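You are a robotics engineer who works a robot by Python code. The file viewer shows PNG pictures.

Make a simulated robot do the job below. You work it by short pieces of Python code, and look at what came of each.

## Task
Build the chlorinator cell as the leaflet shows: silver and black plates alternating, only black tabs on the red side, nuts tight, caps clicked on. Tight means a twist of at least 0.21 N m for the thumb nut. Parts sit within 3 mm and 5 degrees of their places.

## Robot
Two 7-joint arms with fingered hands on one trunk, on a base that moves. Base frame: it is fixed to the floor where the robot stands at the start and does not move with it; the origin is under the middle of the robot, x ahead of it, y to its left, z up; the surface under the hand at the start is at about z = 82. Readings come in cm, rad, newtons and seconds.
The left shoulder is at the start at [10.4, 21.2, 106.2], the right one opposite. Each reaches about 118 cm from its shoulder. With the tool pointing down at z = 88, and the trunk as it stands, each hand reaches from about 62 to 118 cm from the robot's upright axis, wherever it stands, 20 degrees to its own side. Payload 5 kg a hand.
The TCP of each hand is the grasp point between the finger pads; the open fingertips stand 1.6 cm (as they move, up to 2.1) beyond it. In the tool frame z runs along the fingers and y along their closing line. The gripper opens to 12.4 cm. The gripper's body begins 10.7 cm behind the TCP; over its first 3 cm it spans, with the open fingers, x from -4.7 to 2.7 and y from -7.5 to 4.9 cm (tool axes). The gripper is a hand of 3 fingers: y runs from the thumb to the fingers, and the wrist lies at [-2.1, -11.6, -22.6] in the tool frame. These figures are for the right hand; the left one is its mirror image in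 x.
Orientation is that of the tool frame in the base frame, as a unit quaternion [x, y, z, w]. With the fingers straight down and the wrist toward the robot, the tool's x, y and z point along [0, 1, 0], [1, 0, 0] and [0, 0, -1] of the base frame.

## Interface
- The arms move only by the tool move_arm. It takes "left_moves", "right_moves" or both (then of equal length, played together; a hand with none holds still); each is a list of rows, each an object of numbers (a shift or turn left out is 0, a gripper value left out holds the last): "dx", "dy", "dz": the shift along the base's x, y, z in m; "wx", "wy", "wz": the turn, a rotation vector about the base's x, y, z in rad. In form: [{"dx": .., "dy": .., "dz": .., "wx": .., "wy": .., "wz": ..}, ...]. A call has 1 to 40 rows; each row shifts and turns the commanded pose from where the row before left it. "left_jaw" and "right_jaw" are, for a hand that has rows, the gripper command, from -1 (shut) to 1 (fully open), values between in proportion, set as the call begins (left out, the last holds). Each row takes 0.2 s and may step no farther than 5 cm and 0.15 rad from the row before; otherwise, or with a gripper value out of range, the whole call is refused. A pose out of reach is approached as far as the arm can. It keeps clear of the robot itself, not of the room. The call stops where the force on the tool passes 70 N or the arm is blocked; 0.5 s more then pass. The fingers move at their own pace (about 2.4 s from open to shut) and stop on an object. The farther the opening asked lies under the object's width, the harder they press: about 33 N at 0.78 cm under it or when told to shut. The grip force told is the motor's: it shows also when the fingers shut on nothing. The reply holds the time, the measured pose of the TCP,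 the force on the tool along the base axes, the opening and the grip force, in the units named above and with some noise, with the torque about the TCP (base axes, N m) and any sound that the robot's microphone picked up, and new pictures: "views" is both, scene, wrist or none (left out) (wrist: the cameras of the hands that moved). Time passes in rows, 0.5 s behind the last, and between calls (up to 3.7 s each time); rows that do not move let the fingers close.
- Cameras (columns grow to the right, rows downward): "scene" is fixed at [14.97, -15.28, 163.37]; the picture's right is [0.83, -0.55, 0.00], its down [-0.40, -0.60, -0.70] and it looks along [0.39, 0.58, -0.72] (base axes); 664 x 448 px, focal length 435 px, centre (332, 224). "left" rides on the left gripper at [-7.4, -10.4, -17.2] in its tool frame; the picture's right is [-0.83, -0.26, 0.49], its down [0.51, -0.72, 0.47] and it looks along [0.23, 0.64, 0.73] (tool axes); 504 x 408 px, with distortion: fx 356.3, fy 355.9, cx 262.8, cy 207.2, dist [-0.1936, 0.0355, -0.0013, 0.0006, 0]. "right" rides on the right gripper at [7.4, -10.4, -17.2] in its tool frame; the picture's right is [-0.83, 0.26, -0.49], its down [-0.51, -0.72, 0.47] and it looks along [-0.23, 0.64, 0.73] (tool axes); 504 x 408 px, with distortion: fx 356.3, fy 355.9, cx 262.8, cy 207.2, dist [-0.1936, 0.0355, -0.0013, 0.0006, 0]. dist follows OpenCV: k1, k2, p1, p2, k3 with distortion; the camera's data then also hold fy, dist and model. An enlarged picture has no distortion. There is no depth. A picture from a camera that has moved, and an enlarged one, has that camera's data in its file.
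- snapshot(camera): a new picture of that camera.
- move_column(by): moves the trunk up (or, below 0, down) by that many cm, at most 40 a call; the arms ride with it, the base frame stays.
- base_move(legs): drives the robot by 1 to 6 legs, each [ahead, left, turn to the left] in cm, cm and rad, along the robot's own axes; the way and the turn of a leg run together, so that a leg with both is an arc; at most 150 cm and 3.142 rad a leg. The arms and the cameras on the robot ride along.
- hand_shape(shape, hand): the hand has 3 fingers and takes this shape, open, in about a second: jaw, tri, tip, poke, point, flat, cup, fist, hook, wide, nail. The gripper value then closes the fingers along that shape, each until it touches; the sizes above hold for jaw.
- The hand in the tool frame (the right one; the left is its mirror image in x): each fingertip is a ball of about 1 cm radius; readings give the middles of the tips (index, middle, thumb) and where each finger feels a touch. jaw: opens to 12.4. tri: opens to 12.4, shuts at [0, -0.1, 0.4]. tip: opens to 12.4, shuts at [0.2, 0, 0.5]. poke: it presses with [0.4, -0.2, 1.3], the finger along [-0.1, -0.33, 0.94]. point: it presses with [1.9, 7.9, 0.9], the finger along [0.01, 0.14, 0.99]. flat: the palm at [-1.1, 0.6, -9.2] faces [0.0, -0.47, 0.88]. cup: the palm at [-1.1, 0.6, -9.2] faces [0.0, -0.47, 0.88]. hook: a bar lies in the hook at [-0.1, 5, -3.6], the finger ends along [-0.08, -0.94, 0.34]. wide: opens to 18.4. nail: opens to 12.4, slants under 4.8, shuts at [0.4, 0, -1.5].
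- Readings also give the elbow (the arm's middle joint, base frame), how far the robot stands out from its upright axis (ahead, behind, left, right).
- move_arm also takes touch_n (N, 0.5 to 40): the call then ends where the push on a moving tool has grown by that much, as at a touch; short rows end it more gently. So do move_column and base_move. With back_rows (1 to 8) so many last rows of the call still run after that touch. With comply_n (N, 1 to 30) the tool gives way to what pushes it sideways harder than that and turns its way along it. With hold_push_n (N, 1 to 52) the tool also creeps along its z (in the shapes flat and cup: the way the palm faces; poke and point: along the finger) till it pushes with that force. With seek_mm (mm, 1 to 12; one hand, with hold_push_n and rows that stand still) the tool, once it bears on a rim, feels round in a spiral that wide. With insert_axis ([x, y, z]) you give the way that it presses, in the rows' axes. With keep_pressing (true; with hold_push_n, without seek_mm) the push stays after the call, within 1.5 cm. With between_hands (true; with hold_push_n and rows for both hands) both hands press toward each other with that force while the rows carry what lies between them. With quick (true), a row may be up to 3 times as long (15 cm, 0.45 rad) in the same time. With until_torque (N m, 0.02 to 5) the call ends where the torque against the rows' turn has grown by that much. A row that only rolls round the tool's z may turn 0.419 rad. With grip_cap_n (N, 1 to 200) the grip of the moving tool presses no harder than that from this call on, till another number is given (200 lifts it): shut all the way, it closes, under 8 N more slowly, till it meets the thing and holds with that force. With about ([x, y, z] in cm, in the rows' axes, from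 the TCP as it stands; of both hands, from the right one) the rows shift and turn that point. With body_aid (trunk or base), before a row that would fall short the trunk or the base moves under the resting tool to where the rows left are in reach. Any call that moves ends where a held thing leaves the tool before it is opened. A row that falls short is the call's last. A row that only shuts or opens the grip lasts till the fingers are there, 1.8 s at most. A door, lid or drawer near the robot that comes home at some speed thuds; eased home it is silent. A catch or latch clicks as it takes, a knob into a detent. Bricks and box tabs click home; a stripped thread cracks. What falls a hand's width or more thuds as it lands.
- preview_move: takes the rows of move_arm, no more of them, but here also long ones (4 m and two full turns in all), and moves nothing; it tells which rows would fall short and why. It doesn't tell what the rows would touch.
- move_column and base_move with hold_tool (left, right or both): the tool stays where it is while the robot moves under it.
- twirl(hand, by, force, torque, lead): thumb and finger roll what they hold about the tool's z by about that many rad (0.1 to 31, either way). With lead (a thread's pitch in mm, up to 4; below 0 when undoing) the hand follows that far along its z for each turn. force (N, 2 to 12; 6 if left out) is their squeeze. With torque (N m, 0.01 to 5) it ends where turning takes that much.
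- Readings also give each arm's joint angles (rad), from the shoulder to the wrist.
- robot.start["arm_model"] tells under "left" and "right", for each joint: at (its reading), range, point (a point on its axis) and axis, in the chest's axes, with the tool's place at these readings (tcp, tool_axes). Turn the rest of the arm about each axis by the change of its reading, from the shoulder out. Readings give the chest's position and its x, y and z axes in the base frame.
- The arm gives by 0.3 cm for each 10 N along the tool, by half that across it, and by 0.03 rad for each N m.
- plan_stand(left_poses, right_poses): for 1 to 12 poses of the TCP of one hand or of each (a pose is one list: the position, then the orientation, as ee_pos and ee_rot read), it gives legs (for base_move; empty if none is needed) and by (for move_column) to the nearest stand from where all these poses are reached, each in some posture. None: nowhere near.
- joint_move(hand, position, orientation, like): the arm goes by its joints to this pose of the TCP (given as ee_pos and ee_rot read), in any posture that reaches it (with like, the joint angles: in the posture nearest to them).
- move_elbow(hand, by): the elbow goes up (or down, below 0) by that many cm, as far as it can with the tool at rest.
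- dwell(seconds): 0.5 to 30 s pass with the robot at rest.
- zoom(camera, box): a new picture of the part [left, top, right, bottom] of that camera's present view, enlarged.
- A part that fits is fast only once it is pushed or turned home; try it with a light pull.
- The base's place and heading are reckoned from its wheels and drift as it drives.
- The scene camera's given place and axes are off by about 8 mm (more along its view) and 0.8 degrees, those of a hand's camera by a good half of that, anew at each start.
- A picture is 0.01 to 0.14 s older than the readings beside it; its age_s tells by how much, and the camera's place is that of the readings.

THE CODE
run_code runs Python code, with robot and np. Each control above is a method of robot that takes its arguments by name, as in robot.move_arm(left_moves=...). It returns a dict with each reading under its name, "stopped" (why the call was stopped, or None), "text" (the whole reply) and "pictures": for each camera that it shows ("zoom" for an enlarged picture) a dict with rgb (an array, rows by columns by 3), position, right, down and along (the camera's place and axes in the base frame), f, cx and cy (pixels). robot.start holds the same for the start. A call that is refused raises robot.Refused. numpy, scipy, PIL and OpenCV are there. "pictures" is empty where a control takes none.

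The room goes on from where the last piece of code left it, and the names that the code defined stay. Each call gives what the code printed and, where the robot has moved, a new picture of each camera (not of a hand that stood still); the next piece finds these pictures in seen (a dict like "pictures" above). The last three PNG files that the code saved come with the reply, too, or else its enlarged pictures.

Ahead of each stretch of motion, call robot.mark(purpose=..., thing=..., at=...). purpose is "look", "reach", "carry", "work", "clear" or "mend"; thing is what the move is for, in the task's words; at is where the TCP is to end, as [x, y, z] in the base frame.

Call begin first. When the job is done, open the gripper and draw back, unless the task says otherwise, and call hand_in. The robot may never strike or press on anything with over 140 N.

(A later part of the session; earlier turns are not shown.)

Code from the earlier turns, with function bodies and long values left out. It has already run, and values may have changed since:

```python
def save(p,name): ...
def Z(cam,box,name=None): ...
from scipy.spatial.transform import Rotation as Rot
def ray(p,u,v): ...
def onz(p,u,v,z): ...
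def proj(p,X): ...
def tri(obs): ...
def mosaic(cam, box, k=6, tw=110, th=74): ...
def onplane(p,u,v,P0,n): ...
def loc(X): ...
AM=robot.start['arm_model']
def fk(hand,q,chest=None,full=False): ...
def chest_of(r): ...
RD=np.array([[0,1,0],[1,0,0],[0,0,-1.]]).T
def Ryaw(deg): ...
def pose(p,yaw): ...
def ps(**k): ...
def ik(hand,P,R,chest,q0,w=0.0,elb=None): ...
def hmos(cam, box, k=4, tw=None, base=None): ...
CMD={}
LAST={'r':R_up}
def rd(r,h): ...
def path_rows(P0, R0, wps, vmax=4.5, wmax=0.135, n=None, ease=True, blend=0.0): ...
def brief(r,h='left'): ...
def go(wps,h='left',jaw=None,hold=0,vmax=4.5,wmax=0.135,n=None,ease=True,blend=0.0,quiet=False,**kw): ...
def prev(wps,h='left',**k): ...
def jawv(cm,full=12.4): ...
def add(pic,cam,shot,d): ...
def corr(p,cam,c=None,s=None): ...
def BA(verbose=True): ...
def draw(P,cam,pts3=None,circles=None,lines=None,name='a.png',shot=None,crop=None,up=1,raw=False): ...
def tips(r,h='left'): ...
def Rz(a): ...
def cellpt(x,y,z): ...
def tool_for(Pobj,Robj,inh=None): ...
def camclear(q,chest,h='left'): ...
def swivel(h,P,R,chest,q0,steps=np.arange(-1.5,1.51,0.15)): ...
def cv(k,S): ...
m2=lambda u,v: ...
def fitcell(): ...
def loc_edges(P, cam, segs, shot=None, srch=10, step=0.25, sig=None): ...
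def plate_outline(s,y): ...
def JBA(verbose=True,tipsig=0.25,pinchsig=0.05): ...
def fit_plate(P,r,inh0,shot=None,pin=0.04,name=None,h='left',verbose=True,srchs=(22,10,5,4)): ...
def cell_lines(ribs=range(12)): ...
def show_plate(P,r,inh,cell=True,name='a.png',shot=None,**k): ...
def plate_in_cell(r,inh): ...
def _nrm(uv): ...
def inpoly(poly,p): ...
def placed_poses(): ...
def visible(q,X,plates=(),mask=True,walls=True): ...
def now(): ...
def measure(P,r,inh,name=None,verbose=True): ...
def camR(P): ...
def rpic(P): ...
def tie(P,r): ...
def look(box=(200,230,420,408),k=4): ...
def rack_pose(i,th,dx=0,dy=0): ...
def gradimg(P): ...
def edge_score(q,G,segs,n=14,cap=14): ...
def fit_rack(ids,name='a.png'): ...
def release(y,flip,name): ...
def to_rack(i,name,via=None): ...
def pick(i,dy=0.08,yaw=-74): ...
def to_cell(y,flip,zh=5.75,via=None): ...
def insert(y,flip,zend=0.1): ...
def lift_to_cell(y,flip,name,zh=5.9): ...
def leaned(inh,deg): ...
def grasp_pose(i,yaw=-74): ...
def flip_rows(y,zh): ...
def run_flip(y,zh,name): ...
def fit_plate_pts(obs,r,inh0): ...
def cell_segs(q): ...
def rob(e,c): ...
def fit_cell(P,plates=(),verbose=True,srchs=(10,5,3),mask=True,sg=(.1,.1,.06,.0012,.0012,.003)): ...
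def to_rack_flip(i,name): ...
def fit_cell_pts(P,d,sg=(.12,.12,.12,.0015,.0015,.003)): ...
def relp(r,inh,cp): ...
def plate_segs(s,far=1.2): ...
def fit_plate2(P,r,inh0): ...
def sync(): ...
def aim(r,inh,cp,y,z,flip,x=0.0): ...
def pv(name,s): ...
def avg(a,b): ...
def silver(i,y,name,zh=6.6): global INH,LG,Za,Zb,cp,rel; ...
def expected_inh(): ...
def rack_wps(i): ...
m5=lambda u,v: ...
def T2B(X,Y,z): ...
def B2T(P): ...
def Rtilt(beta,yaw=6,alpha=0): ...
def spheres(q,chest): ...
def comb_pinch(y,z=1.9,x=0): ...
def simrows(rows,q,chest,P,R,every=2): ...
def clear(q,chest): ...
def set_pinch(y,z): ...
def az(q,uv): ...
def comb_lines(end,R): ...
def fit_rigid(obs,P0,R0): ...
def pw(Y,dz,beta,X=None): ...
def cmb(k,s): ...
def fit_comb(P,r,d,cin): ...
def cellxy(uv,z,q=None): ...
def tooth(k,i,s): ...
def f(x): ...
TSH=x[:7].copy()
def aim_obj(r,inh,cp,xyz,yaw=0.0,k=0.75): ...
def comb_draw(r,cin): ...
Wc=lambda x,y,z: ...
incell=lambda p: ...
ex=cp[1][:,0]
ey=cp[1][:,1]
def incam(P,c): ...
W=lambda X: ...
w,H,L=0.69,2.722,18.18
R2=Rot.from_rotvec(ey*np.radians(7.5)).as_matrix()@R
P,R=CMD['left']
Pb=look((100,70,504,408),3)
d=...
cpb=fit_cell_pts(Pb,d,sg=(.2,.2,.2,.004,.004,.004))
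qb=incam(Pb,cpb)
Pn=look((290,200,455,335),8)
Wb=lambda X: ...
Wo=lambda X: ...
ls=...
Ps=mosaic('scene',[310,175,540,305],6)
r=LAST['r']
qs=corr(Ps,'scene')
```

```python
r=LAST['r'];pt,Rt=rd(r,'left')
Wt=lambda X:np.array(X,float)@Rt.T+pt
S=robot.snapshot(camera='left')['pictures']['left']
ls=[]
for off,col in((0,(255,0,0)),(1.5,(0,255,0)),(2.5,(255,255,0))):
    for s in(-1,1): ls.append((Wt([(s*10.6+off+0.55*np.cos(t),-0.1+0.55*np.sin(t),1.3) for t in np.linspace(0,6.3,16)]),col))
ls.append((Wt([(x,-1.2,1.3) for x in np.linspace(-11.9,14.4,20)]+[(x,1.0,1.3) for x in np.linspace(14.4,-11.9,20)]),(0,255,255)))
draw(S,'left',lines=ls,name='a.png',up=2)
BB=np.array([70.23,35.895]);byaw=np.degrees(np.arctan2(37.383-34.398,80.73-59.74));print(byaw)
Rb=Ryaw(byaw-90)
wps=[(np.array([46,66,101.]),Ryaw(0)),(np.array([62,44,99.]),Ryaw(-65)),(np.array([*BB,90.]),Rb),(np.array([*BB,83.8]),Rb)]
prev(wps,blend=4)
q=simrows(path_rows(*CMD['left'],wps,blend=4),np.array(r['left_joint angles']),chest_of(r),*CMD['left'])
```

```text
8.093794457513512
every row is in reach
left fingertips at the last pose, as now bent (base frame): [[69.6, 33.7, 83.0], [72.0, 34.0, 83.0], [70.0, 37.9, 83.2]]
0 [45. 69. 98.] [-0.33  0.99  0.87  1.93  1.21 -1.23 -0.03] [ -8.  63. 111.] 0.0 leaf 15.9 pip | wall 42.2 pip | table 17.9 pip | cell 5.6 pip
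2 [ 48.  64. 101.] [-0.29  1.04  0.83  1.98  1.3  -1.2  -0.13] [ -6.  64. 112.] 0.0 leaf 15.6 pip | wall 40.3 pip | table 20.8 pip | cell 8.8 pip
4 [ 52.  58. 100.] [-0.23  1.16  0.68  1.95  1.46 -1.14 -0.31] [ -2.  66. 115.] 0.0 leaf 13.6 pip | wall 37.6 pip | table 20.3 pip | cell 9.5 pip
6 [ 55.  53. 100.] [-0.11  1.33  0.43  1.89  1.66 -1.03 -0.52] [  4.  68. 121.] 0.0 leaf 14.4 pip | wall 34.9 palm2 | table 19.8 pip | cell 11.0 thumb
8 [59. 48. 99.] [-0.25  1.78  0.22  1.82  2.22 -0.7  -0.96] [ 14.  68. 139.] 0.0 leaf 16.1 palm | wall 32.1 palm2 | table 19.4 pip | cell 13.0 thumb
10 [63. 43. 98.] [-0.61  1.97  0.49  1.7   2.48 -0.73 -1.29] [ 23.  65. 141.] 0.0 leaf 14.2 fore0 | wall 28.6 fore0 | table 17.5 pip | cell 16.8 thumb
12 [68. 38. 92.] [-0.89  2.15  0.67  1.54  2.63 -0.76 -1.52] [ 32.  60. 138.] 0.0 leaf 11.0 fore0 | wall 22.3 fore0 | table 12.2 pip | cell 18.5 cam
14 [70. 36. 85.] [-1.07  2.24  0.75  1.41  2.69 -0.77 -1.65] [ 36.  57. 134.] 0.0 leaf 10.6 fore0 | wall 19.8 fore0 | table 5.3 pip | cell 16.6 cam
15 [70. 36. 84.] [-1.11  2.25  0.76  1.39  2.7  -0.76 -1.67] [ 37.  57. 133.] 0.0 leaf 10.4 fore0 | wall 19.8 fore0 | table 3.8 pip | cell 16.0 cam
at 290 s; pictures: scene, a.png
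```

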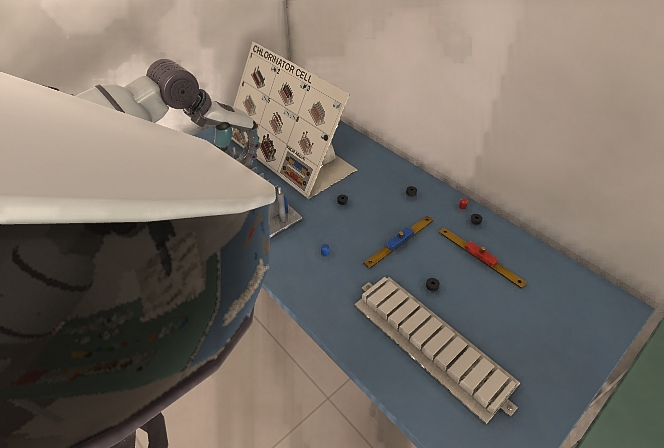

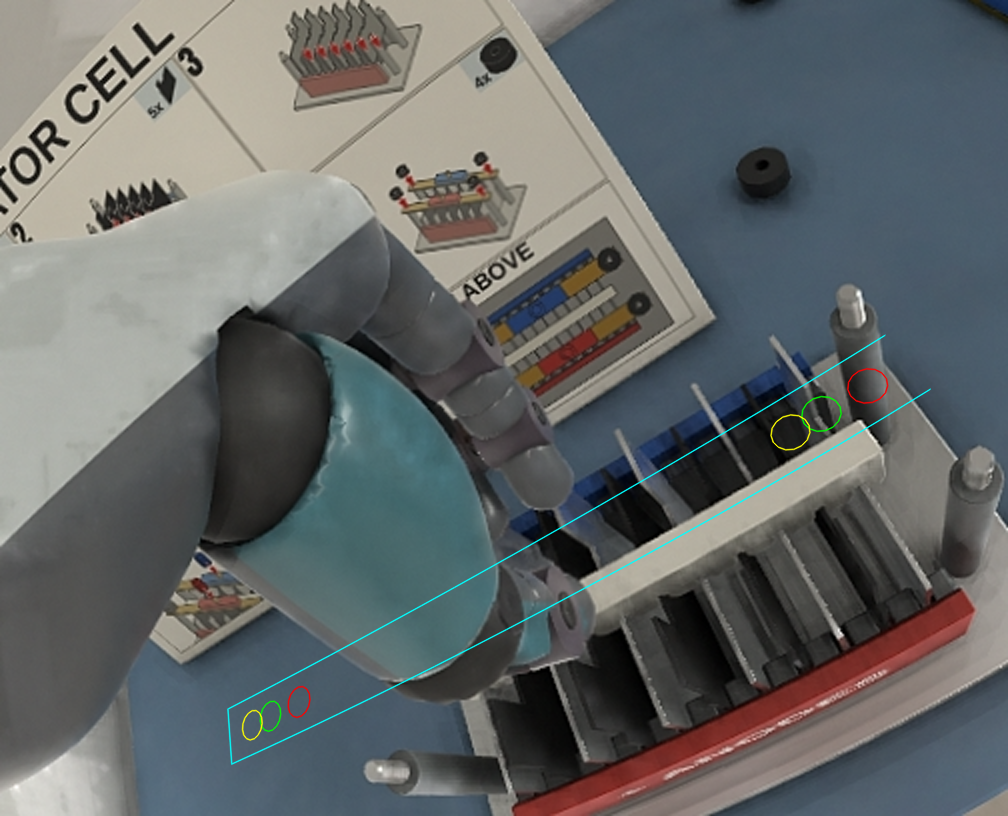

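```python
r=LAST['r'];ch=chest_of(r);q0=np.array(r['left_joint angles'])
RB=np.array([83.25,21.1])
for dz in (0,-12):
    c=(ch[0]+[0,0,dz],ch[1])
    for nm,P,R in [('blue',np.array([*BB,83.8]),Rb),('red',np.array([*RB,83.8]),Ryaw(8.3)),('cell',cellpt(0,0,11.2),Ryaw(6))]:
        q,e,el,mg=ik('left',P,R,c,q0)
        print(dz,nm,q.round(2),round(e,2),el.round(0),round(mg,2))
        for k,qq,el,mg in swivel('left',P,R,c,q)[::3]:
            print('    ',k,qq.round(2),el.round(0),round(mg,2),clear(qq,c))
```

```text
0 blue [ 1.09  0.92 -0.84  1.39  1.72 -1.26 -1.24] 0.0 [ 28.  58. 110.] 0.75
     -13 [ 2.14  0.81 -2.6   1.39  2.95 -0.72 -1.84] [ 39.  55. 136.] -0.09 leaf 10.4 fore0 | wall 19.9 fore0 | table 4.0 pip | cell 16.0 cam
     -10 [ 1.98  0.94 -2.26  1.39  2.58 -0.79 -1.6 ] [ 36.  58. 131.] 0.29 leaf 10.4 fore0 | wall 19.9 fore0 | table 4.0 pip | cell 16.0 cam
     -7 [ 1.73  1.01 -1.86  1.39  2.27 -0.9  -1.43] [ 33.  60. 125.] 0.59 leaf 10.4 fore0 | wall 19.9 fore0 | table 4.0 pip | cell 13.7 fore18
     -4 [ 1.45  1.02 -1.43  1.39  2.03 -1.03 -1.32] [ 30.  60. 119.] 0.83 leaf 10.4 fore0 | wall 19.9 fore0 | table 4.0 pip | cell 10.8 fore18
     -1 [ 1.17  0.96 -0.98  1.39  1.8  -1.2  -1.25] [ 28.  59. 113.] 0.81 leaf 10.4 fore0 | wall 19.9 fore0 | table 4.0 pip | cell 7.8 fore23
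     3 [ 0.9   0.75 -0.43  1.39  1.46 -1.49 -1.24] [ 27.  53. 103.] 0.52 leaf 10.4 fore0 | wall 19.9 fore0 | table 4.0 pip | cell 3.6 fore28
     6 [ 0.83  0.51 -0.06  1.39  1.16 -1.75 -1.3 ] [28. 44. 96.] 0.26 leaf 10.4 fore0 | wall 19.9 fore0 | table 4.0 pip | cell 5.0 fore23
     9 [ 0.85  0.26  0.25  1.39  0.81 -1.97 -1.46] [30. 35. 93.] 0.04 leaf 10.4 fore0 | wall 19.9 fore0 | table 1.7 fore42 | cell 9.7 fore18
0 red [ 1.07  0.58 -0.8   1.54  0.42 -1.26  0.82] 0.0 [ 34.  45. 102.] 0.75
     -13 [ 2.17  0.43 -2.62  1.54  0.85 -0.55  1.88] [ 48.  39. 140.] -0.05 leaf 30.8 fore18 | wall 11.4 pip | table 4.0 pip | cell 33.6 fore18
     -10 [ 1.97  0.62 -2.23  1.54  0.83 -0.76  1.58] [ 45.  47. 132.] 0.33 leaf 26.8 fore23 | wall 11.4 pip | table 4.0 pip | cell 28.1 fore23
     -7 [ 1.71  0.72 -1.81  1.54  0.74 -0.94  1.35] [ 42.  50. 123.] 0.76 leaf 24.4 fore23 | wall 11.4 pip | table 4.0 pip | cell 21.2 fore42
     -4 [ 1.41  0.73 -1.37  1.54  0.63 -1.09  1.13] [ 39.  50. 114.] 0.92 leaf 23.6 fore23 | wall 11.4 pip | table 4.0 pip | cell 12.0 fore42
     -1 [ 1.14  0.63 -0.94  1.54  0.48 -1.22  0.9 ] [ 35.  47. 105.] 0.79 leaf 24.3 fore23 | wall 11.4 pip | table 4.0 pip | cell 6.3 fore42
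     3 [ 0.89  0.36 -0.42  1.54  0.22 -1.35  0.53] [32. 37. 95.] 0.66 leaf 28.8 fore23 | wall 11.4 pip | table 3.5 fore42 | cell 14.5 fore42
     6 [ 0.82  0.08 -0.08  1.54 -0.02 -1.38  0.21] [30. 25. 91.] 0.48 leaf 34.1 fore18 | wall 11.4 pip | table -0.5 fore42 | cell 26.6 fore42
     9 [ 0.84 -0.21  0.25  1.54 -0.26 -1.33 -0.11] [31. 12. 92.] 0.19 leaf 36.4 fore0 | wall 11.4 pip | table 0.8 fore42 | cell 34.0 fore18
     12 [ 0.97 -0.47  0.61  1.54 -0.47 -1.22 -0.4 ] [33.  1. 98.] -0.07 leaf 36.4 fore0 | wall 11.4 pip | table 4.0 pip | cell 38.1 fore13
0 cell [-0.27  0.88  0.81  1.96  1.1  -1.19 -0.04] 0.0 [ -9.  60. 107.] 0.56
     -11 [ 0.87  0.17  1.2   1.96  0.15 -2.01 -1.05] [30. 32. 92.] -0.0 leaf 14.6 pip | wall 42.8 pip | table 1.9 fore42 | cell 1.9 pip
     -8 [ 0.59  0.3   1.03  1.96  0.48 -1.9  -0.71] [18. 38. 89.] 0.1 leaf 14.6 pip | wall 42.8 pip | table -1.5 fore42 | cell 1.9 pip
     -5 [ 0.3   0.49  0.9   1.96  0.76 -1.69 -0.41] [ 5. 46. 91.] 0.31 leaf 14.6 pip | wall 42.8 pip | table 0.5 fore42 | cell 1.9 pip
     -2 [-0.03  0.72  0.81  1.96  0.99 -1.4  -0.17] [-5. 55. 99.] 0.56 leaf 14.6 pip | wall 42.8 pip | table 8.6 fore42 | cell 1.9 pip
     2 [-0.54  1.02  0.88  1.96  1.19 -0.98  0.06] [-11.  63. 115.] 0.56 leaf 14.6 pip | wall 42.8 pip | table 14.3 pip | cell 1.9 pip
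     5 [-0.99  1.16  1.09  1.96  1.27 -0.73  0.18] [-10.  66. 126.] 0.16 leaf 14.6 pip | wall 42.8 pip | table 14.3 pip | cell 1.9 pip
-12 blue [ 1.32  1.04 -1.    1.5   1.86 -1.29 -1.13] 0.0 [ 28.  61. 106.] 0.72
     -12 [ 2.38  0.86 -2.65  1.5   2.86 -0.8  -1.67] [ 35.  56. 132.] -0.09 leaf 10.4 fore0 | wall 19.9 fore0 | table 4.0 pip | cell 16.0 cam
     -9 [ 2.2   1.   -2.3   1.5   2.51 -0.88 -1.44] [ 33.  60. 125.] 0.26 leaf 10.4 fore0 | wall 19.9 fore0 | table 4.0 pip | cell 14.0 fore18
     -6 [ 1.93  1.08 -1.89  1.5   2.25 -1.   -1.29] [ 31.  62. 119.] 0.61 leaf 10.4 fore9 | wall 19.9 fore0 | table 4.0 pip | cell 10.9 fore18
     -3 [ 1.62  1.09 -1.45  1.5   2.05 -1.13 -1.19] [ 29.  62. 113.] 0.81 leaf 9.8 fore13 | wall 19.9 fore0 | table 4.0 pip | cell 8.0 fore23
     1 [ 1.23  1.   -0.85  1.5   1.79 -1.35 -1.11] [ 28.  60. 104.] 0.65 leaf 9.3 fore13 | wall 19.9 fore0 | table 4.0 pip | cell 3.0 fore23
     4 [ 1.02  0.83 -0.44  1.5   1.55 -1.58 -1.09] [28. 55. 95.] 0.42 leaf 9.3 fore13 | wall 19.9 fore0 | table 4.0 pip | cell -1.3 fore35
     7 [ 0.93  0.58 -0.08  1.5   1.27 -1.86 -1.13] [30. 47. 88.] 0.15 leaf 10.4 fore13 | wall 19.9 fore0 | table -2.4 fore42 | cell 2.5 fore23
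-12 red [ 1.36  0.72 -1.06  1.65  0.66 -1.33  0.96] 0.0 [ 38.  50. 101.] 0.68
     -11 [ 2.36  0.48 -2.6   1.65  1.08 -0.6   1.67] [ 45.  42. 136.] -0.03 leaf 30.0 fore18 | wall 11.4 pip | table 4.0 pip | cell 31.5 fore18
     -8 [ 2.15  0.68 -2.21  1.65  1.   -0.85  1.45] [ 43.  49. 127.] 0.36 leaf 25.5 fore23 | wall 11.4 pip | table 4.0 pip | cell 25.2 fore23
     -5 [ 1.86  0.78 -1.78  1.65  0.89 -1.05  1.27] [ 41.  52. 117.] 0.78 leaf 22.8 fore23 | wall 11.4 pip | table 4.0 pip | cell 15.2 elbow
     -2 [ 1.56  0.78 -1.35  1.65  0.76 -1.23  1.09] [ 40.  52. 108.] 0.78 leaf 20.7 fore35 | wall 11.4 pip | table 4.0 pip | cell 6.2 fore42
     2 [ 1.2   0.62 -0.79  1.65  0.53 -1.43  0.81] [37. 47. 95.] 0.58 leaf 19.1 fore42 | wall 11.4 pip | table 4.0 pip | cell 2.8 fore42
     5 [ 1.02  0.4  -0.43  1.65  0.3  -1.55  0.54] [35. 38. 87.] 0.46 leaf 23.8 fore42 | wall 11.4 pip | table -3.6 fore42 | cell 11.9 fore42
     8 [ 0.94  0.12 -0.11  1.65  0.03 -1.6   0.23] [35. 26. 82.] 0.41 leaf 32.3 fore23 | wall 11.4 pip | table -8.2 fore42 | cell 24.3 elbow
     11 [ 0.95 -0.18  0.19  1.65 -0.25 -1.56 -0.08] [35. 13. 83.] 0.22 leaf 36.4 fore0 | wall 11.4 pip | table -7.6 fore42 | cell 33.4 fore18
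     14 [ 1.05 -0.45  0.52  1.65 -0.51 -1.45 -0.37] [36.  2. 88.] -0.05 leaf 36.4 fore0 | wall 11.4 pip | table -1.9 fore42 | cell 37.7 fore13
-12 cell [-0.33  1.01  1.01  2.01  1.23 -1.33  0.04] 0.0 [ -8.  63. 100.] 0.51
     -8 [ 0.64  0.49  0.96  2.01  0.61 -2.07 -0.5 ] [19. 47. 81.] -0.06 leaf 14.6 pip | wall 42.8 pip | table -8.8 elbow | cell 1.9 pip
     -5 [ 0.33  0.69  0.9   2.01  0.9  -1.83 -0.23] [ 7. 54. 84.] 0.18 leaf 14.6 pip | wall 42.8 pip | table -5.7 elbow | cell 1.9 pip
     -2 [-0.04  0.89  0.93  2.01  1.12 -1.53 -0.04] [-3. 60. 93.] 0.48 leaf 14.6 pip | wall 42.8 pip | table 2.9 elbow | cell 1.9 pip
     2 [-0.63  1.09  1.15  2.01  1.32 -1.16  0.1 ] [-10.  65. 107.] 0.51 leaf 14.6 pip | wall 42.8 pip | table 14.3 pip | cell 1.9 pip
     5 [-1.1   1.15  1.42  2.01  1.42 -0.93  0.15] [-11.  66. 117.] 0.05 leaf 14.6 pip | wall 42.8 pip | table 14.3 pip | cell 1.9 pip
at 290 s; pictures: none, as the robot has not moved
```

```python
def jpath(qa,qb,ch,n=11):
    for s in np.linspace(0,1,n):
        q=qa+(qb-qa)*s;p,R,pts,_=fk('left',q,ch,True)
        print(round(s,1),p.round(0),Rot.from_matrix(R@RD.T).as_euler('xyz',degrees=True).round(0),pts[3].round(0),clear(q,ch))
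qb_,e,el,mg=ik('left',np.array([*BB,92.]),Rb,ch,np.array([1.45,1.02,-1.43,1.39,2.03,-1.03,-1.32]))
sw=swivel('left',np.array([*BB,92.]),Rb,ch,qb_)
for k,qq,el,mg in sw[6:16:2]: print(k,qq.round(2),el.round(0))
qq=[s for s in sw if abs(s[2][2]-118)<2][0][1]
jpath(q0,qq,ch)
print()
P,R=CMD['left']
sw0=swivel('left',P,R,ch,q0)
for k in (-2,-3):
    qs_=[s for s in sw0 if s[0]==k][0];print(qs_[2])
    simrows(path_rows(*CMD['left'],wps,blend=4),qs_[1],ch,*CMD['left'],every=3)
```

```text
-6 [ 1.88  1.06 -1.9   1.48  2.26 -0.96 -1.34] [ 31.  61. 130.]
-4 [ 1.68  1.07 -1.61  1.48  2.12 -1.05 -1.26] [ 30.  62. 126.]
-2 [ 1.48  1.06 -1.31  1.48  1.98 -1.14 -1.21] [ 29.  61. 121.]
1 [ 1.19  0.99 -0.87  1.48  1.78 -1.31 -1.15] [ 28.  60. 114.]
3 [ 1.04  0.88 -0.59  1.48  1.62 -1.46 -1.13] [ 28.  57. 109.]
0.0 [45. 70. 97.] [-1.  4.  6.] [ -8.  63. 111.] leaf 15.5 pip | wall 42.4 pip | table 16.8 pip | cell 4.8 pip
0.1 [49. 64. 93.] [-5.  4. -4.] [ -4.  62. 109.] leaf 11.0 pip | wall 39.1 pip | table 13.4 pip | cell 3.0 pip
0.2 [52. 59. 91.] [ -8.   3. -15.] [ -0.  62. 107.] leaf 7.7 pip | wall 36.0 palm2 | table 11.2 pip | cell 3.2 thumb
0.3 [56. 53. 90.] [-10.   1. -25.] [  4.  62. 106.] leaf 8.7 palm2 | wall 33.1 palm2 | table 9.9 pip | cell 2.3 thumb
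0.4 [59. 48. 89.] [-10.  -1. -35.] [  9.  62. 106.] leaf 10.6 palm | wall 30.8 palm2 | table 9.3 pip | cell 6.6 thumb
0.5 [62. 44. 89.] [-10.  -2. -44.] [ 13.  62. 107.] leaf 11.5 flange | wall 28.9 palm2 | table 9.2 pip | cell 6.9 fore18
0.6 [64. 40. 89.] [ -8.  -3. -53.] [ 17.  61. 108.] leaf 10.5 fore0 | wall 27.5 palm2 | table 9.5 pip | cell 7.0 fore18
0.7 [66. 37. 90.] [ -7.  -4. -62.] [ 21.  61. 110.] leaf 10.7 fore0 | wall 26.2 fore0 | table 10.0 pip | cell 8.2 fore23
0.8 [67. 36. 90.] [ -4.  -3. -70.] [ 24.  61. 113.] leaf 11.3 fore0 | wall 23.8 fore0 | table 10.6 pip | cell 10.1 fore18
0.9 [69. 35. 91.] [ -2.  -2. -76.] [ 27.  61. 116.] leaf 11.9 fore0 | wall 21.7 fore0 | table 11.3 pip | cell 12.4 fore18
1.0 [70. 36. 92.] [  0.  -0. -82.] [ 29.  61. 119.] leaf 12.1 fore0 | wall 19.9 fore0 | table 12.2 pip | cell 15.0 fore23

[ -4.741  58.722 103.135]
0 [45. 69. 98.] [-0.07  0.85  0.83  1.93  1.09 -1.44 -0.12] [ -5.  59. 103.] 0.0 leaf 16.0 pip | wall 42.2 pip | table 13.2 elbow | cell 5.8 pip
3 [ 50.  61. 101.] [ 0.02  0.92  0.7   1.97  1.25 -1.41 -0.28] [ -1.  61. 105.] 0.0 leaf 14.5 pip | wall 39.0 pip | table 15.0 elbow | cell 9.4 pip
6 [ 55.  53. 100.] [ 0.21  1.05  0.38  1.89  1.45 -1.37 -0.52] [  5.  63. 108.] 0.0 leaf 14.5 pip | wall 35.0 palm2 | table 18.4 elbow | cell 11.2 thumb
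9 [61. 46. 99.] [ 0.61  1.05 -0.06  1.77  1.57 -1.44 -0.79] [ 15.  63. 109.] 0.0 leaf 16.4 palm | wall 30.8 palm2 | table 19.3 elbow | cell 13.8 fore23
12 [68. 38. 92.] [ 0.89  0.83 -0.34  1.54  1.5  -1.55 -1.07] [ 25.  56. 105.] 0.0 leaf 11.2 fore0 | wall 22.4 fore0 | table 12.4 pip | cell 7.1 fore28
15 [70. 36. 84.] [ 0.9   0.74 -0.41  1.39  1.45 -1.5  -1.24] [ 27.  52. 102.] 0.0 leaf 10.4 fore0 | wall 19.9 fore0 | table 4.0 pip | cell 3.5 fore28
[-2.077 56.361 99.557]
0 [45. 69. 98.] [ 0.05  0.77  0.83  1.93  1.02 -1.54 -0.18] [ -2.  56. 100.] 0.0 leaf 16.0 pip | wall 42.2 pip | table 9.6 elbow | cell 5.8 pip
3 [ 50.  61. 101.] [ 0.14  0.83  0.69  1.97  1.18 -1.53 -0.33] [  1.  58. 101.] 0.0 leaf 14.5 pip | wall 39.0 pip | table 11.0 elbow | cell 9.4 pip
6 [ 55.  53. 100.] [ 0.31  0.91  0.41  1.89  1.35 -1.52 -0.55] [  7.  60. 103.] 0.0 leaf 14.5 pip | wall 35.0 palm2 | table 13.3 elbow | cell 11.2 thumb
9 [61. 46. 99.] [ 0.61  0.92  0.06  1.77  1.47 -1.58 -0.8 ] [ 16.  59. 105.] 0.0 leaf 16.4 palm | wall 30.8 palm2 | table 14.7 elbow | cell 11.4 fore23
12 [68. 38. 92.] [ 0.86  0.76 -0.23  1.54  1.42 -1.63 -1.08] [ 25.  53. 103.] 0.0 leaf 11.2 fore0 | wall 22.4 fore0 | table 12.0 fore42 | cell 5.7 fore35
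15 [70. 36. 84.] [ 0.86  0.68 -0.3   1.39  1.37 -1.57 -1.25] [ 27.  50. 100.] 0.0 leaf 10.4 fore0 | wall 19.9 fore0 | table 4.0 pip | cell 3.2 fore28
at 290 s; pictures: none, as the robot has not moved
```

```python
import io,contextlib
def simq(wps,q,P,R,blend=4,ch_=None):
    ch_=ch_ or ch
    rows=path_rows(P,R,wps,blend=blend);rng=np.array(AM['left']['range']);p0,r0=fk('left',q,ch_);off=P-p0;mins=[99,99,99,99];mg=9;mx=0
    for w in rows:
        P=P+100*np.array([w['dx'],w['dy'],w['dz']]);R=Rot.from_rotvec([w['wx'],w['wy'],w['wz']]).as_matrix()@R;qo=q
        for _ in range(8):
            p,r_,pts,ax=fk('left',q,ch_,True)
            J=np.array([np.concatenate([np.cross(ax[k],p-pts[k]),30*ax[k]]) for k in range(7)]).T
            e=np.concatenate([P-off-p,30*Rot.from_matrix(R@r_.T).as_rotvec()])
            q=np.clip(q+J.T@np.linalg.solve(J@J.T+4*np.eye(6),e),rng[:,0],rng[:,1])
        c=[float(x.split()[1]) for x in clear(q,ch_).split('|')];mins=np.minimum(mins,c);mg=min(mg,np.minimum(q-rng[:,0],rng[:,1]-q).min());mx=max(mx,abs(q-qo).max())
    print('  end q',q.round(2),'elbow',pts[3].round(0),'min clear leaf/wall/table/cell',mins,'margin',round(mg,2),'max step',round(mx,2),'rows',len(rows))
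    return q
P,R=CMD['left']
end=[(np.array([*BB,90.]),Rb),(np.array([*BB,83.8]),Rb)]
for nm,w_ in [('a',[(np.array([47,66,99.]),Ryaw(-10)),(np.array([58,50,96.]),Ryaw(-70))]),
              ('b',[(np.array([47,66,99.]),Ryaw(6)),(np.array([60,48,95.]),Ryaw(-5)),(np.array([68,38,93.]),Ryaw(-50))]),
              ('c',[(np.array([47,66,99.]),Ryaw(6)),(np.array([56,54,98.]),Ryaw(6)),(np.array([66,42,92.]),Ryaw(-20))]),
              ('d',[(np.array([46,66,99.]),Ryaw(-20)),(np.array([50,52,98.]),Ryaw(-50)),(np.array([60,40,92.]),Ryaw(-70))]),
              ('e',[(np.array([46,66,99.]),Ryaw(6)),(np.array([50,50,98.]),Ryaw(6)),(np.array([60,38,92.]),Ryaw(-30))])]:
    print(nm);qe=simq(w_+end,q0,P,R)
back=[(np.array([*BB,92.]),Rb),(np.array([62,47,101.]),Ryaw(-45)),(cellpt(3.4,-3,17),Ryaw(0)),(cellpt(3.4,0,14),Ryaw(6))]
for k,qq,el,mg in sw[6:16]:
    print(el.round(0),end='');simq(back[1:],qq,*back[0])
```

```text
a
  end q [ 0.95  0.81 -0.56  1.39  1.55 -1.41 -1.23] elbow [ 27.  55. 105.] min clear leaf/wall/table/cell [ 9.7 19.8  3.8  4.3] margin 0.56 max step 0.34 rows 18
b
  end q [ 0.96  0.82 -0.58  1.39  1.57 -1.4  -1.23] elbow [ 27.  55. 106.] min clear leaf/wall/table/cell [10.3 19.8  3.8  4.4] margin 0.47 max step 0.33 rows 19
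c
  end q [ 0.98  0.84 -0.62  1.39  1.59 -1.37 -1.23] elbow [ 27.  55. 106.] min clear leaf/wall/table/cell [10.4 19.8  3.8  4.7] margin 0.44 max step 0.33 rows 20
d
  end q [ 0.98  0.84 -0.62  1.39  1.59 -1.37 -1.23] elbow [ 27.  56. 106.] min clear leaf/wall/table/cell [10.4 19.8  3.8  4.7] margin 0.58 max step 0.44 rows 17
e
  end q [ 0.96  0.83 -0.58  1.39  1.57 -1.39 -1.23] elbow [ 27.  55. 106.] min clear leaf/wall/table/cell [10.4 19.8  3.8  4.5] margin 0.28 max step 0.3 rows 19
[ 31.  61. 130.]  end q [ 2.12  1.91 -1.98  1.92  1.31 -0.76  0.2 ] elbow [ -7.  67. 127.] min clear leaf/wall/table/cell [11.8 20.8 12.8  5.6] margin 0.56 max step 0.16 rows 14
[ 31.  61. 128.]  end q [ 1.93  1.88 -1.85  1.92  1.34 -0.69  0.23] elbow [ -7.  68. 130.] min clear leaf/wall/table/cell [11.8 20.8 12.8  5.6] margin 0.56 max step 0.15 rows 14
[ 30.  62. 126.]  end q [ 1.74  1.87 -1.71  1.92  1.36 -0.63  0.25] elbow [ -6.  68. 133.] min clear leaf/wall/table/cell [11.8 20.8 12.8  5.6] margin 0.56 max step 0.14 rows 14
[ 30.  62. 123.]  end q [ 1.56  1.87 -1.58  1.92  1.38 -0.58  0.27] elbow [ -5.  68. 135.] min clear leaf/wall/table/cell [11.8 20.8 12.8  5.6] margin 0.56 max step 0.13 rows 14
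[ 29.  61. 121.]  end q [ 1.38  1.87 -1.45  1.92  1.4  -0.52  0.29] elbow [ -4.  68. 137.] min clear leaf/wall/table/cell [11.8 20.8 12.8  5.6] margin 0.56 max step 0.14 rows 14
[ 29.  61. 119.]  end q [ 1.2   1.88 -1.32  1.92  1.41 -0.46  0.31] elbow [ -3.  68. 140.] min clear leaf/wall/table/cell [11.8 20.8 12.8  5.6] margin 0.56 max step 0.14 rows 14
[ 28.  60. 114.]  end q [ 0.78  1.94 -1.05  1.92  1.46 -0.3   0.37] elbow [  0.  67. 145.] min clear leaf/wall/table/cell [11.8 20.8 12.8  5.6] margin 0.56 max step 0.16 rows 14
[ 28.  58. 112.]  end q [ 0.41  2.05 -0.85  1.92  1.51 -0.1   0.45] elbow [  6.  65. 151.] min clear leaf/wall/table/cell [11.8 20.8 12.8  5.6] margin 0.52 max step 0.2 rows 14
[ 28.  57. 109.]  end q [ 0.26  2.12 -0.8   1.92  2.07  0.01 -0.05] elbow [  9.  63. 154.] min clear leaf/wall/table/cell [11.8 20.8 12.8  5.6] margin 0.45 max step 0.28 rows 14
[ 28.  55. 106.]  end q [-0.23  0.98  0.78  1.92  1.13 -1.19  0.01] elbow [ -6.  62. 109.] min clear leaf/wall/table/cell [11.8 20.8 12.8  5.6] margin 0.49 max step 0.28 rows 14
at 290 s; pictures: none, as the robot has not moved
```

```python
Rb=Rot.from_rotvec(Ryaw(byaw-90)[:,0]*np.radians(3)).as_matrix()@Ryaw(byaw-90)
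print(Rb[:,1],Rb[:,2])
tx=Rb[:,0];ty=Ryaw(byaw-90)[:,1]
G=np.array([*BB,83.8])+0.12*ty-0.15*tx
robot.mark(purpose="reach",thing="blue bus bar",at=list(G))
wps=[(np.array([46,66,99.]),Ryaw(-15)),(np.array([53,52,97.]),Ryaw(-55)),(np.array([65,38.5,91.5]),Ryaw(-76)),(G+[0,0,5.5],Rb),(G+[0,0,3],Rb)]
simq(wps,q0,*CMD['left'])
r=go(wps,jaw=jawv(4.2),blend=3.5)
print(r['left_joint angles'],r['left_elbow'])
Pb=look((100,70,504,408),3);save(Pb,'a.png')
```

```text
[ 0.141 -0.989 -0.052] [-0.007  0.052 -0.999]
  end q [ 0.99  0.84 -0.58  1.44  1.52 -1.44 -1.16] elbow [ 28.  55. 107.] min clear leaf/wall/table/cell [11.9 20.   6.6  4.9] margin 0.55 max step 0.49 rows 16
left t 294.3 pos [70.26 35.93 86.6 ] rpy [ -0.04   2.88 -82.31] cmd [70.098 35.755 86.8  ] F [0.2, 0.6, -0.3] T [-0.01, -0.01, -0.02] open 4.14 gf 0.1 stopped None
   >> left joints allow a turn about the tool's z of: [2.094, -2.618]
[0.97, 0.813, -0.522, 1.447, 1.494, -1.48, -1.166] [27.87, 54.52, 105.51]
at 294 s; pictures: scene, left, a.png
```

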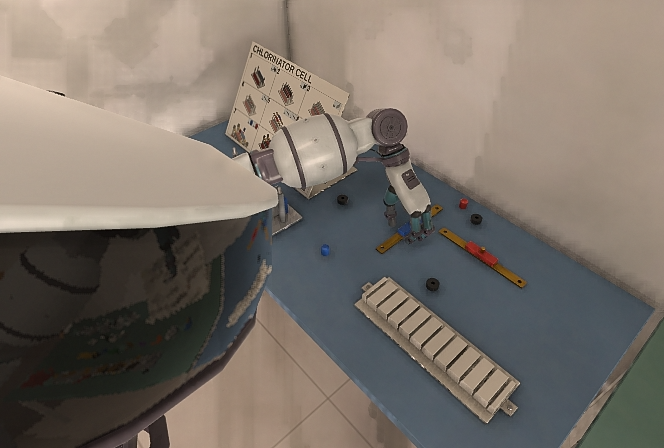

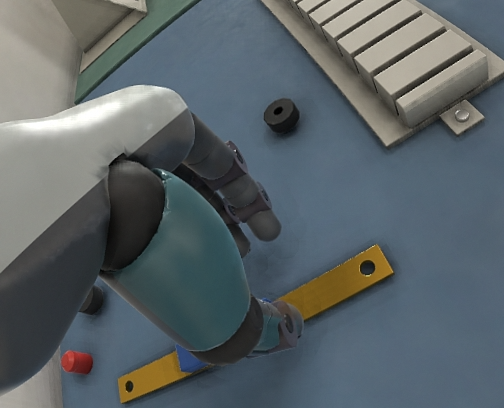

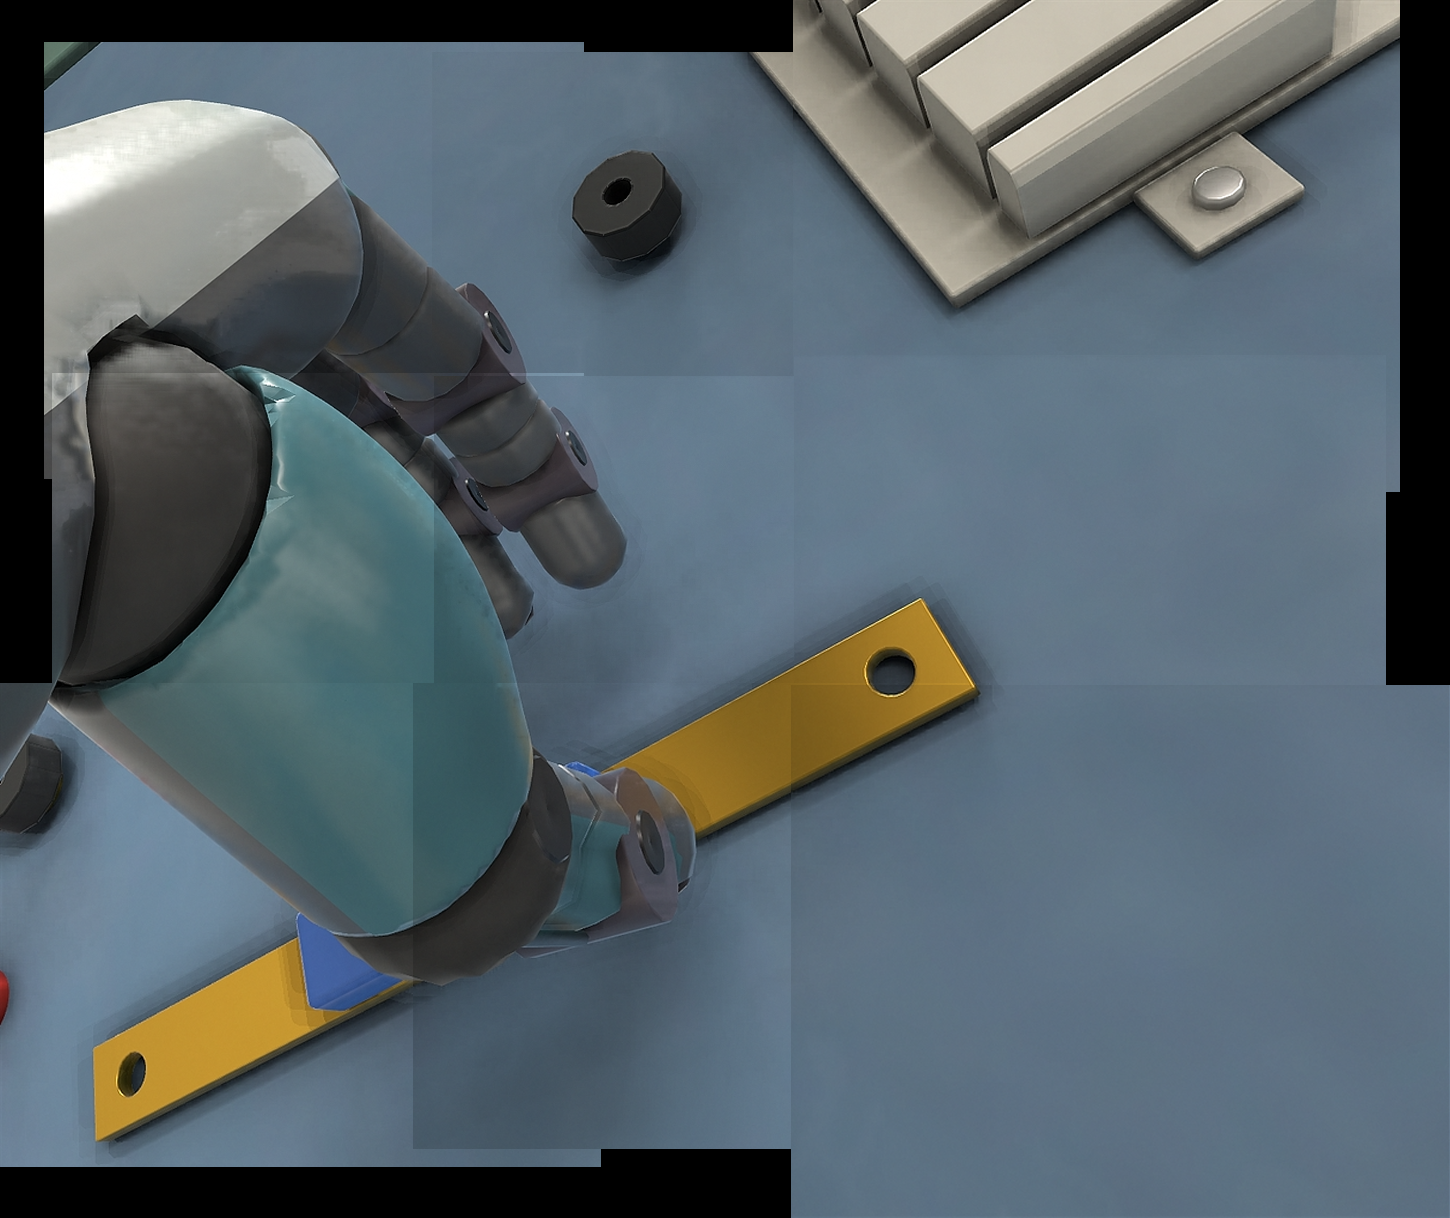

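```python
q=corr(Pb,'left')
pts=[onz(q,*uv,82.38) for uv in [(890,672),(131,1074),(922,598),(978,689),(94,1047),(97,1141)]]
print(np.array(pts).round(2));print((pts[0]+pts[1])/2,np.linalg.norm(pts[0]-pts[1]),np.degrees(np.arctan2(*(pts[1]-pts[0])[1::-1])))
print(np.linalg.norm(pts[2]-pts[3]),np.linalg.norm(pts[4]-pts[5]),np.linalg.norm(pts[2]-pts[4]))
print('hole d',np.linalg.norm(onz(q,865,672,82.38)-onz(q,916,672,82.38)))
print(tips(r));print(onz(q,618,190,83.66))
```

```text
[[65.18 36.42 82.38]
 [86.16 39.3  82.38]
 [64.03 35.18 82.38]
 [63.72 37.36 82.38]
 [87.53 38.38 82.38]
 [87.22 40.55 82.38]]
[75.671 37.862 82.38 ] 21.173961039901712 7.8156855595070756
2.200995948367773 2.191299623261011 23.719960751685687
hole d 1.0265986622254255
[[69.785 32.796 85.967]
 [72.15  33.067 85.923]
 [69.869 39.125 86.511]]
[67.255 21.004 83.66 ]
at 294 s; pictures: none, as the robot has not moved
```

```python
BB=((pts[0]+pts[1])/2)[:2];byaw=7.85
Rb=Rot.from_rotvec(Ryaw(byaw-90)[:,0]*np.radians(3)).as_matrix()@Ryaw(byaw-90)
tx=Rb[:,0];ty=Ryaw(byaw-90)[:,1]
G=np.array([*BB,83.85])+0.12*ty-0.15*tx
pt,Rt=rd(r,'left');P,R=CMD['left'];off=pt-P;Rc=Rb@Rt.T@R
robot.mark(purpose="reach",thing="blue bus bar",at=list(G))
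wps=[(G-off+[0,0,2.9],Rc),(G-off+[0,0,1.2],Rc)]
simq(wps,np.array(r['left_joint angles']),*CMD['left'],blend=1)
r=go(wps,vmax=2.5,blend=1.0)
print(G,tips(r))
Pb=look((100,70,504,408),3);save(Pb,'a.png')
```

```text
end q [ 1.08  0.73 -0.56  1.22  1.46 -1.5  -1.27] elbow [ 32.  52. 106.] min clear leaf/wall/table/cell [ 9.2 14.4  5.6  5.5] margin 0.5 max step 0.09 rows 4
left t 295.8 pos [75.31 37.5  85.13] rpy [  0.07   2.75 -82.19] cmd [75.378 37.548 85.25 ] F [0.7, -0.3, 0.7] T [-0.01, -0.01, -0.02] open 4.14 gf 0.0 stopped None
   >> left joints allow a turn about the tool's z of: [1.92, -5.061]
[75.539 37.723 83.85 ] [[74.842 34.364 84.502]
 [77.207 34.64  84.463]
 [74.913 40.694 85.035]]
at 296 s; pictures: scene, left, a.png
```

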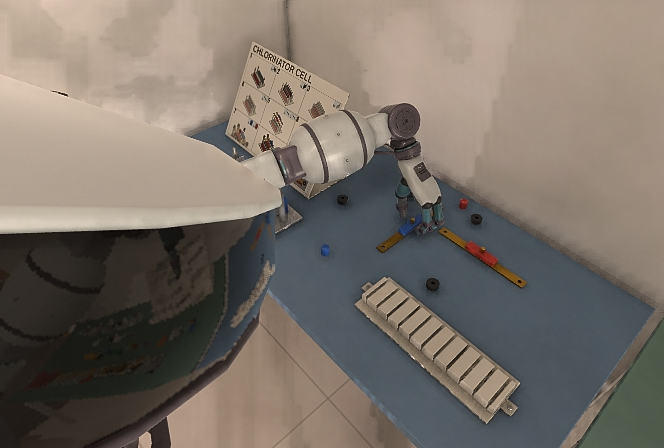

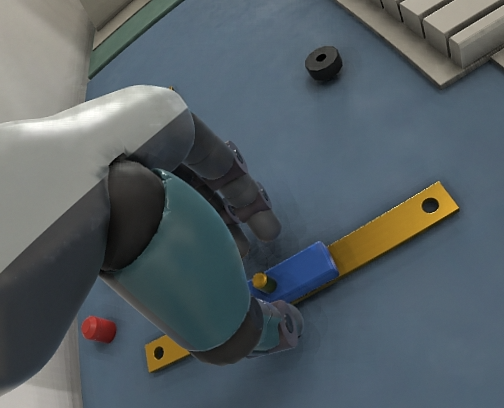

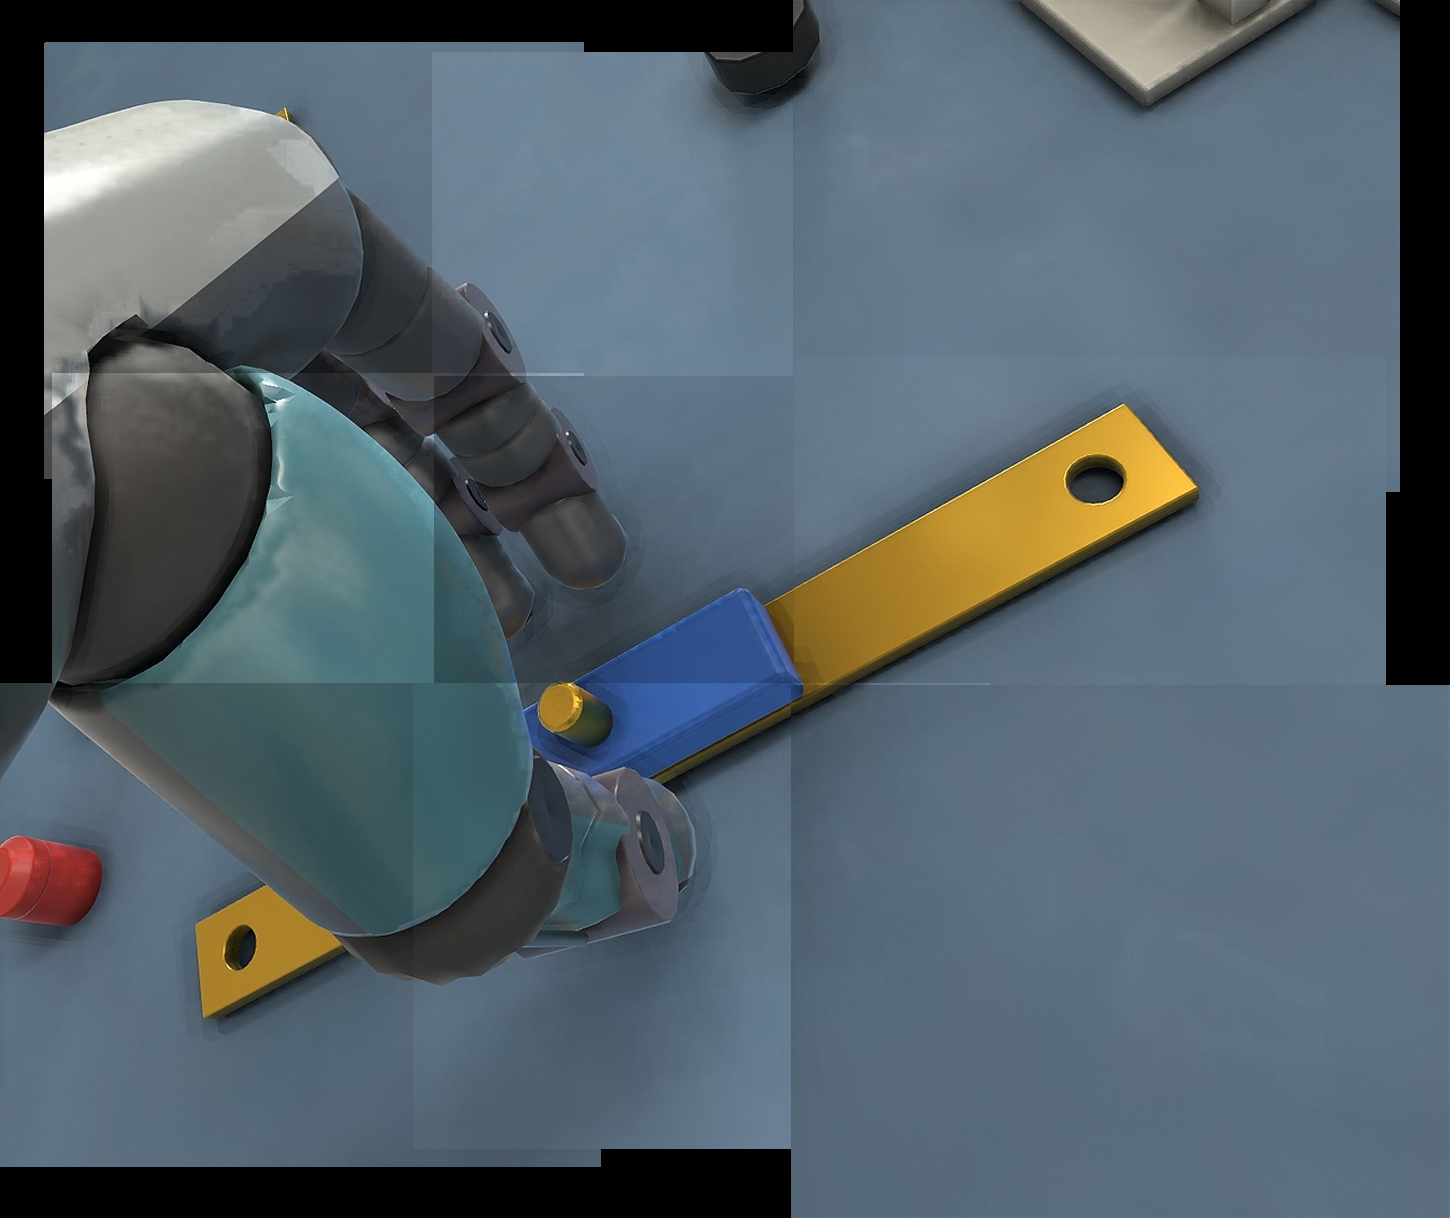

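```python
q=corr(Pb,'left');pt,Rt=rd(r,'left')
def intool(P):
    q=corr(P,'left');pt,Rt=rd(LAST['r'],'left');o=dict(q);o['position']=Rt.T@(q['position']-pt)
    for k in('right','down','along'): o[k]=Rt.T@q[k]
    return o
pts=[onz(q,*uv,82.38) for uv in [(1095,479),(239,947),(1124,403),(1198,486),(196,924),(204,1018)]]
print(np.array(pts).round(2));C=(pts[0]+pts[1])/2;print(C,np.linalg.norm(pts[0]-pts[1]),np.degrees(np.arctan2(*(pts[1]-pts[0])[1::-1])))
print('bar centre in tool',Rt.T@(C-pt))
# block and stud heights: intersect rays with the vertical plane along the bar
n=np.array([-np.sin(np.radians(byaw)),np.cos(np.radians(byaw)),0]);u=np.array([n[1],-n[0],0])
for nm,uv,o in [('stud',(560,709),0),('blk far',(741,588),-1.1),('blk near top',(787,676),1.0),('blk near bot',(803,696),1.1),('bar bot',(1197,497),1.1)]:
    X=onplane(q,*uv,C+o*n,n);print(nm,round((X-C)@u,2),round(X[2],2))
print('stud d',np.linalg.norm(onz(q,538,709,84.9)-onz(q,583,709,84.9)))
```

```text
[[65.25 36.42 82.38]
 [86.3  39.29 82.38]
 [64.15 35.18 82.38]
 [63.83 37.3  82.38]
 [87.66 38.4  82.38]
 [87.36 40.56 82.38]]
[75.774 37.851 82.38 ] 21.244559362150962 7.759698673317308
bar centre in tool [ 0.504 -0.152  2.761]
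stud 0.06 84.84
blk far -3.9 83.44
blk near top -3.95 83.43
blk near bot -3.9 82.47
bar bot -11.86 82.0
stud d 1.0030892360911474
at 296 s; pictures: none, as the robot has not moved
```

```python
P,R=CMD['left'];pt,Rt=rd(r,'left')
Rb=Rot.from_rotvec(Ryaw(7.8-90)[:,0]*np.radians(1.0)).as_matrix()@Ryaw(7.8-90)
G=np.array([*C[:2],83.66])+0.1*ty-0.15*tx
r=go([(P+(G-pt),Rb@Rt.T@R)],vmax=0.6,touch_n=3)
print(tips(r))
```

```text
left t 297.6 pos [75.66 37.65 83.61] rpy [ -0.23   1.62 -82.09] cmd [75.66 37.65 83.61] F [0.4, 0.1, -0.3] T [-0.02, -0.01, -0.02] open 4.24 gf 0.1 stopped stopped in row 5 (left hand): the force on the tool changed by as much as was asked; the commanded pose now lies on the row's line, as far along as the tool got
   >> left_touch: [[-1.28, 3.26, 1.59], -, -]
   >> left joints allow a turn about the tool's z of: [1.92, -2.967]
   >> stopped in row 5 (left hand): the force on the tool changed by as much as was asked; the commanded pose now lies on the row's line, as far along as the tool got
[[75.296 34.436 82.984]
 [77.561 34.78  82.996]
 [75.251 40.803 83.31 ]]
at 298 s; pictures: scene, left
```

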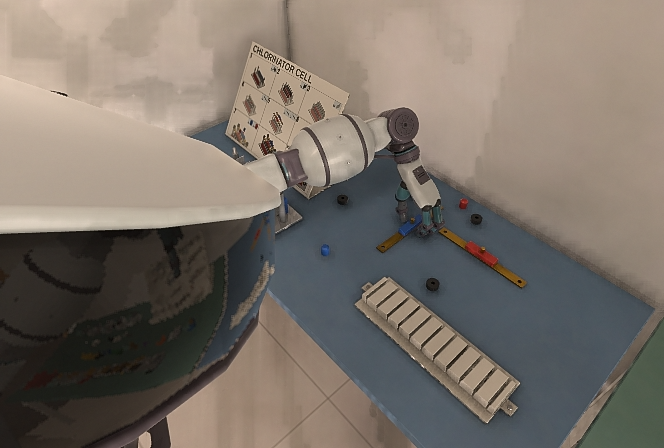

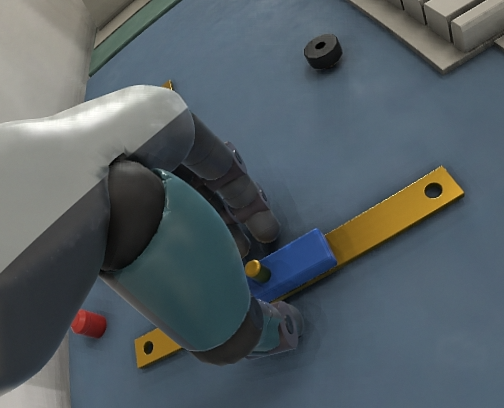

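```python
P,R=CMD['left']
r=go([(P+[0,0,0.06],R)],jaw=-1,n=1,hold=4,grip_cap_n=12)
print(r['left_fingertips'])
if 1.6<r['left_opening']<2.5:
    robot.mark(purpose="carry",thing="blue bus bar",at=list(cellpt(3.4,0,11.2)))
    r=go([(P+[0,0,3.5],R)],vmax=1.5,hold=2)
    Pb=look((100,70,504,408),3);save(Pb,'a.png')
```

```text
left t 299.9 pos [75.68 37.67 83.58] rpy [ -0.12   1.62 -82.09] cmd [75.66 37.65 83.67] F [-0.5, 1.1, -0.2] T [0.02, -0.01, 0.0] open 1.79 gf 11.3 stopped None
   >> left_touch: [[-0.88, 0.92, 0.52], [1.61, 0.83, 0.56], [0.06, -1.31, 0.28]]
   >> left joints allow a turn about the tool's z of: [1.92, -2.967]
[[-0.83, 1.59, 0.54], [1.59, 1.54, 0.5], [0.04, -2.11, 0.28]]
left t 301.4 pos [75.67 37.75 87.06] rpy [ -0.12   1.62 -82.09] cmd [75.66 37.65 87.11] F [-0.3, -0.1, -3.4] T [-0.04, -0.05, 0.02] open 1.79 gf 11.9 stopped None
   >> left_touch: [[-0.71, 0.95, 0.51], [1.61, 0.89, 0.44], [-0.08, -1.28, 0.22]]
   >> left joints allow a turn about the tool's z of: [1.92, -2.793]
at 301 s; pictures: scene, left, a.png
```

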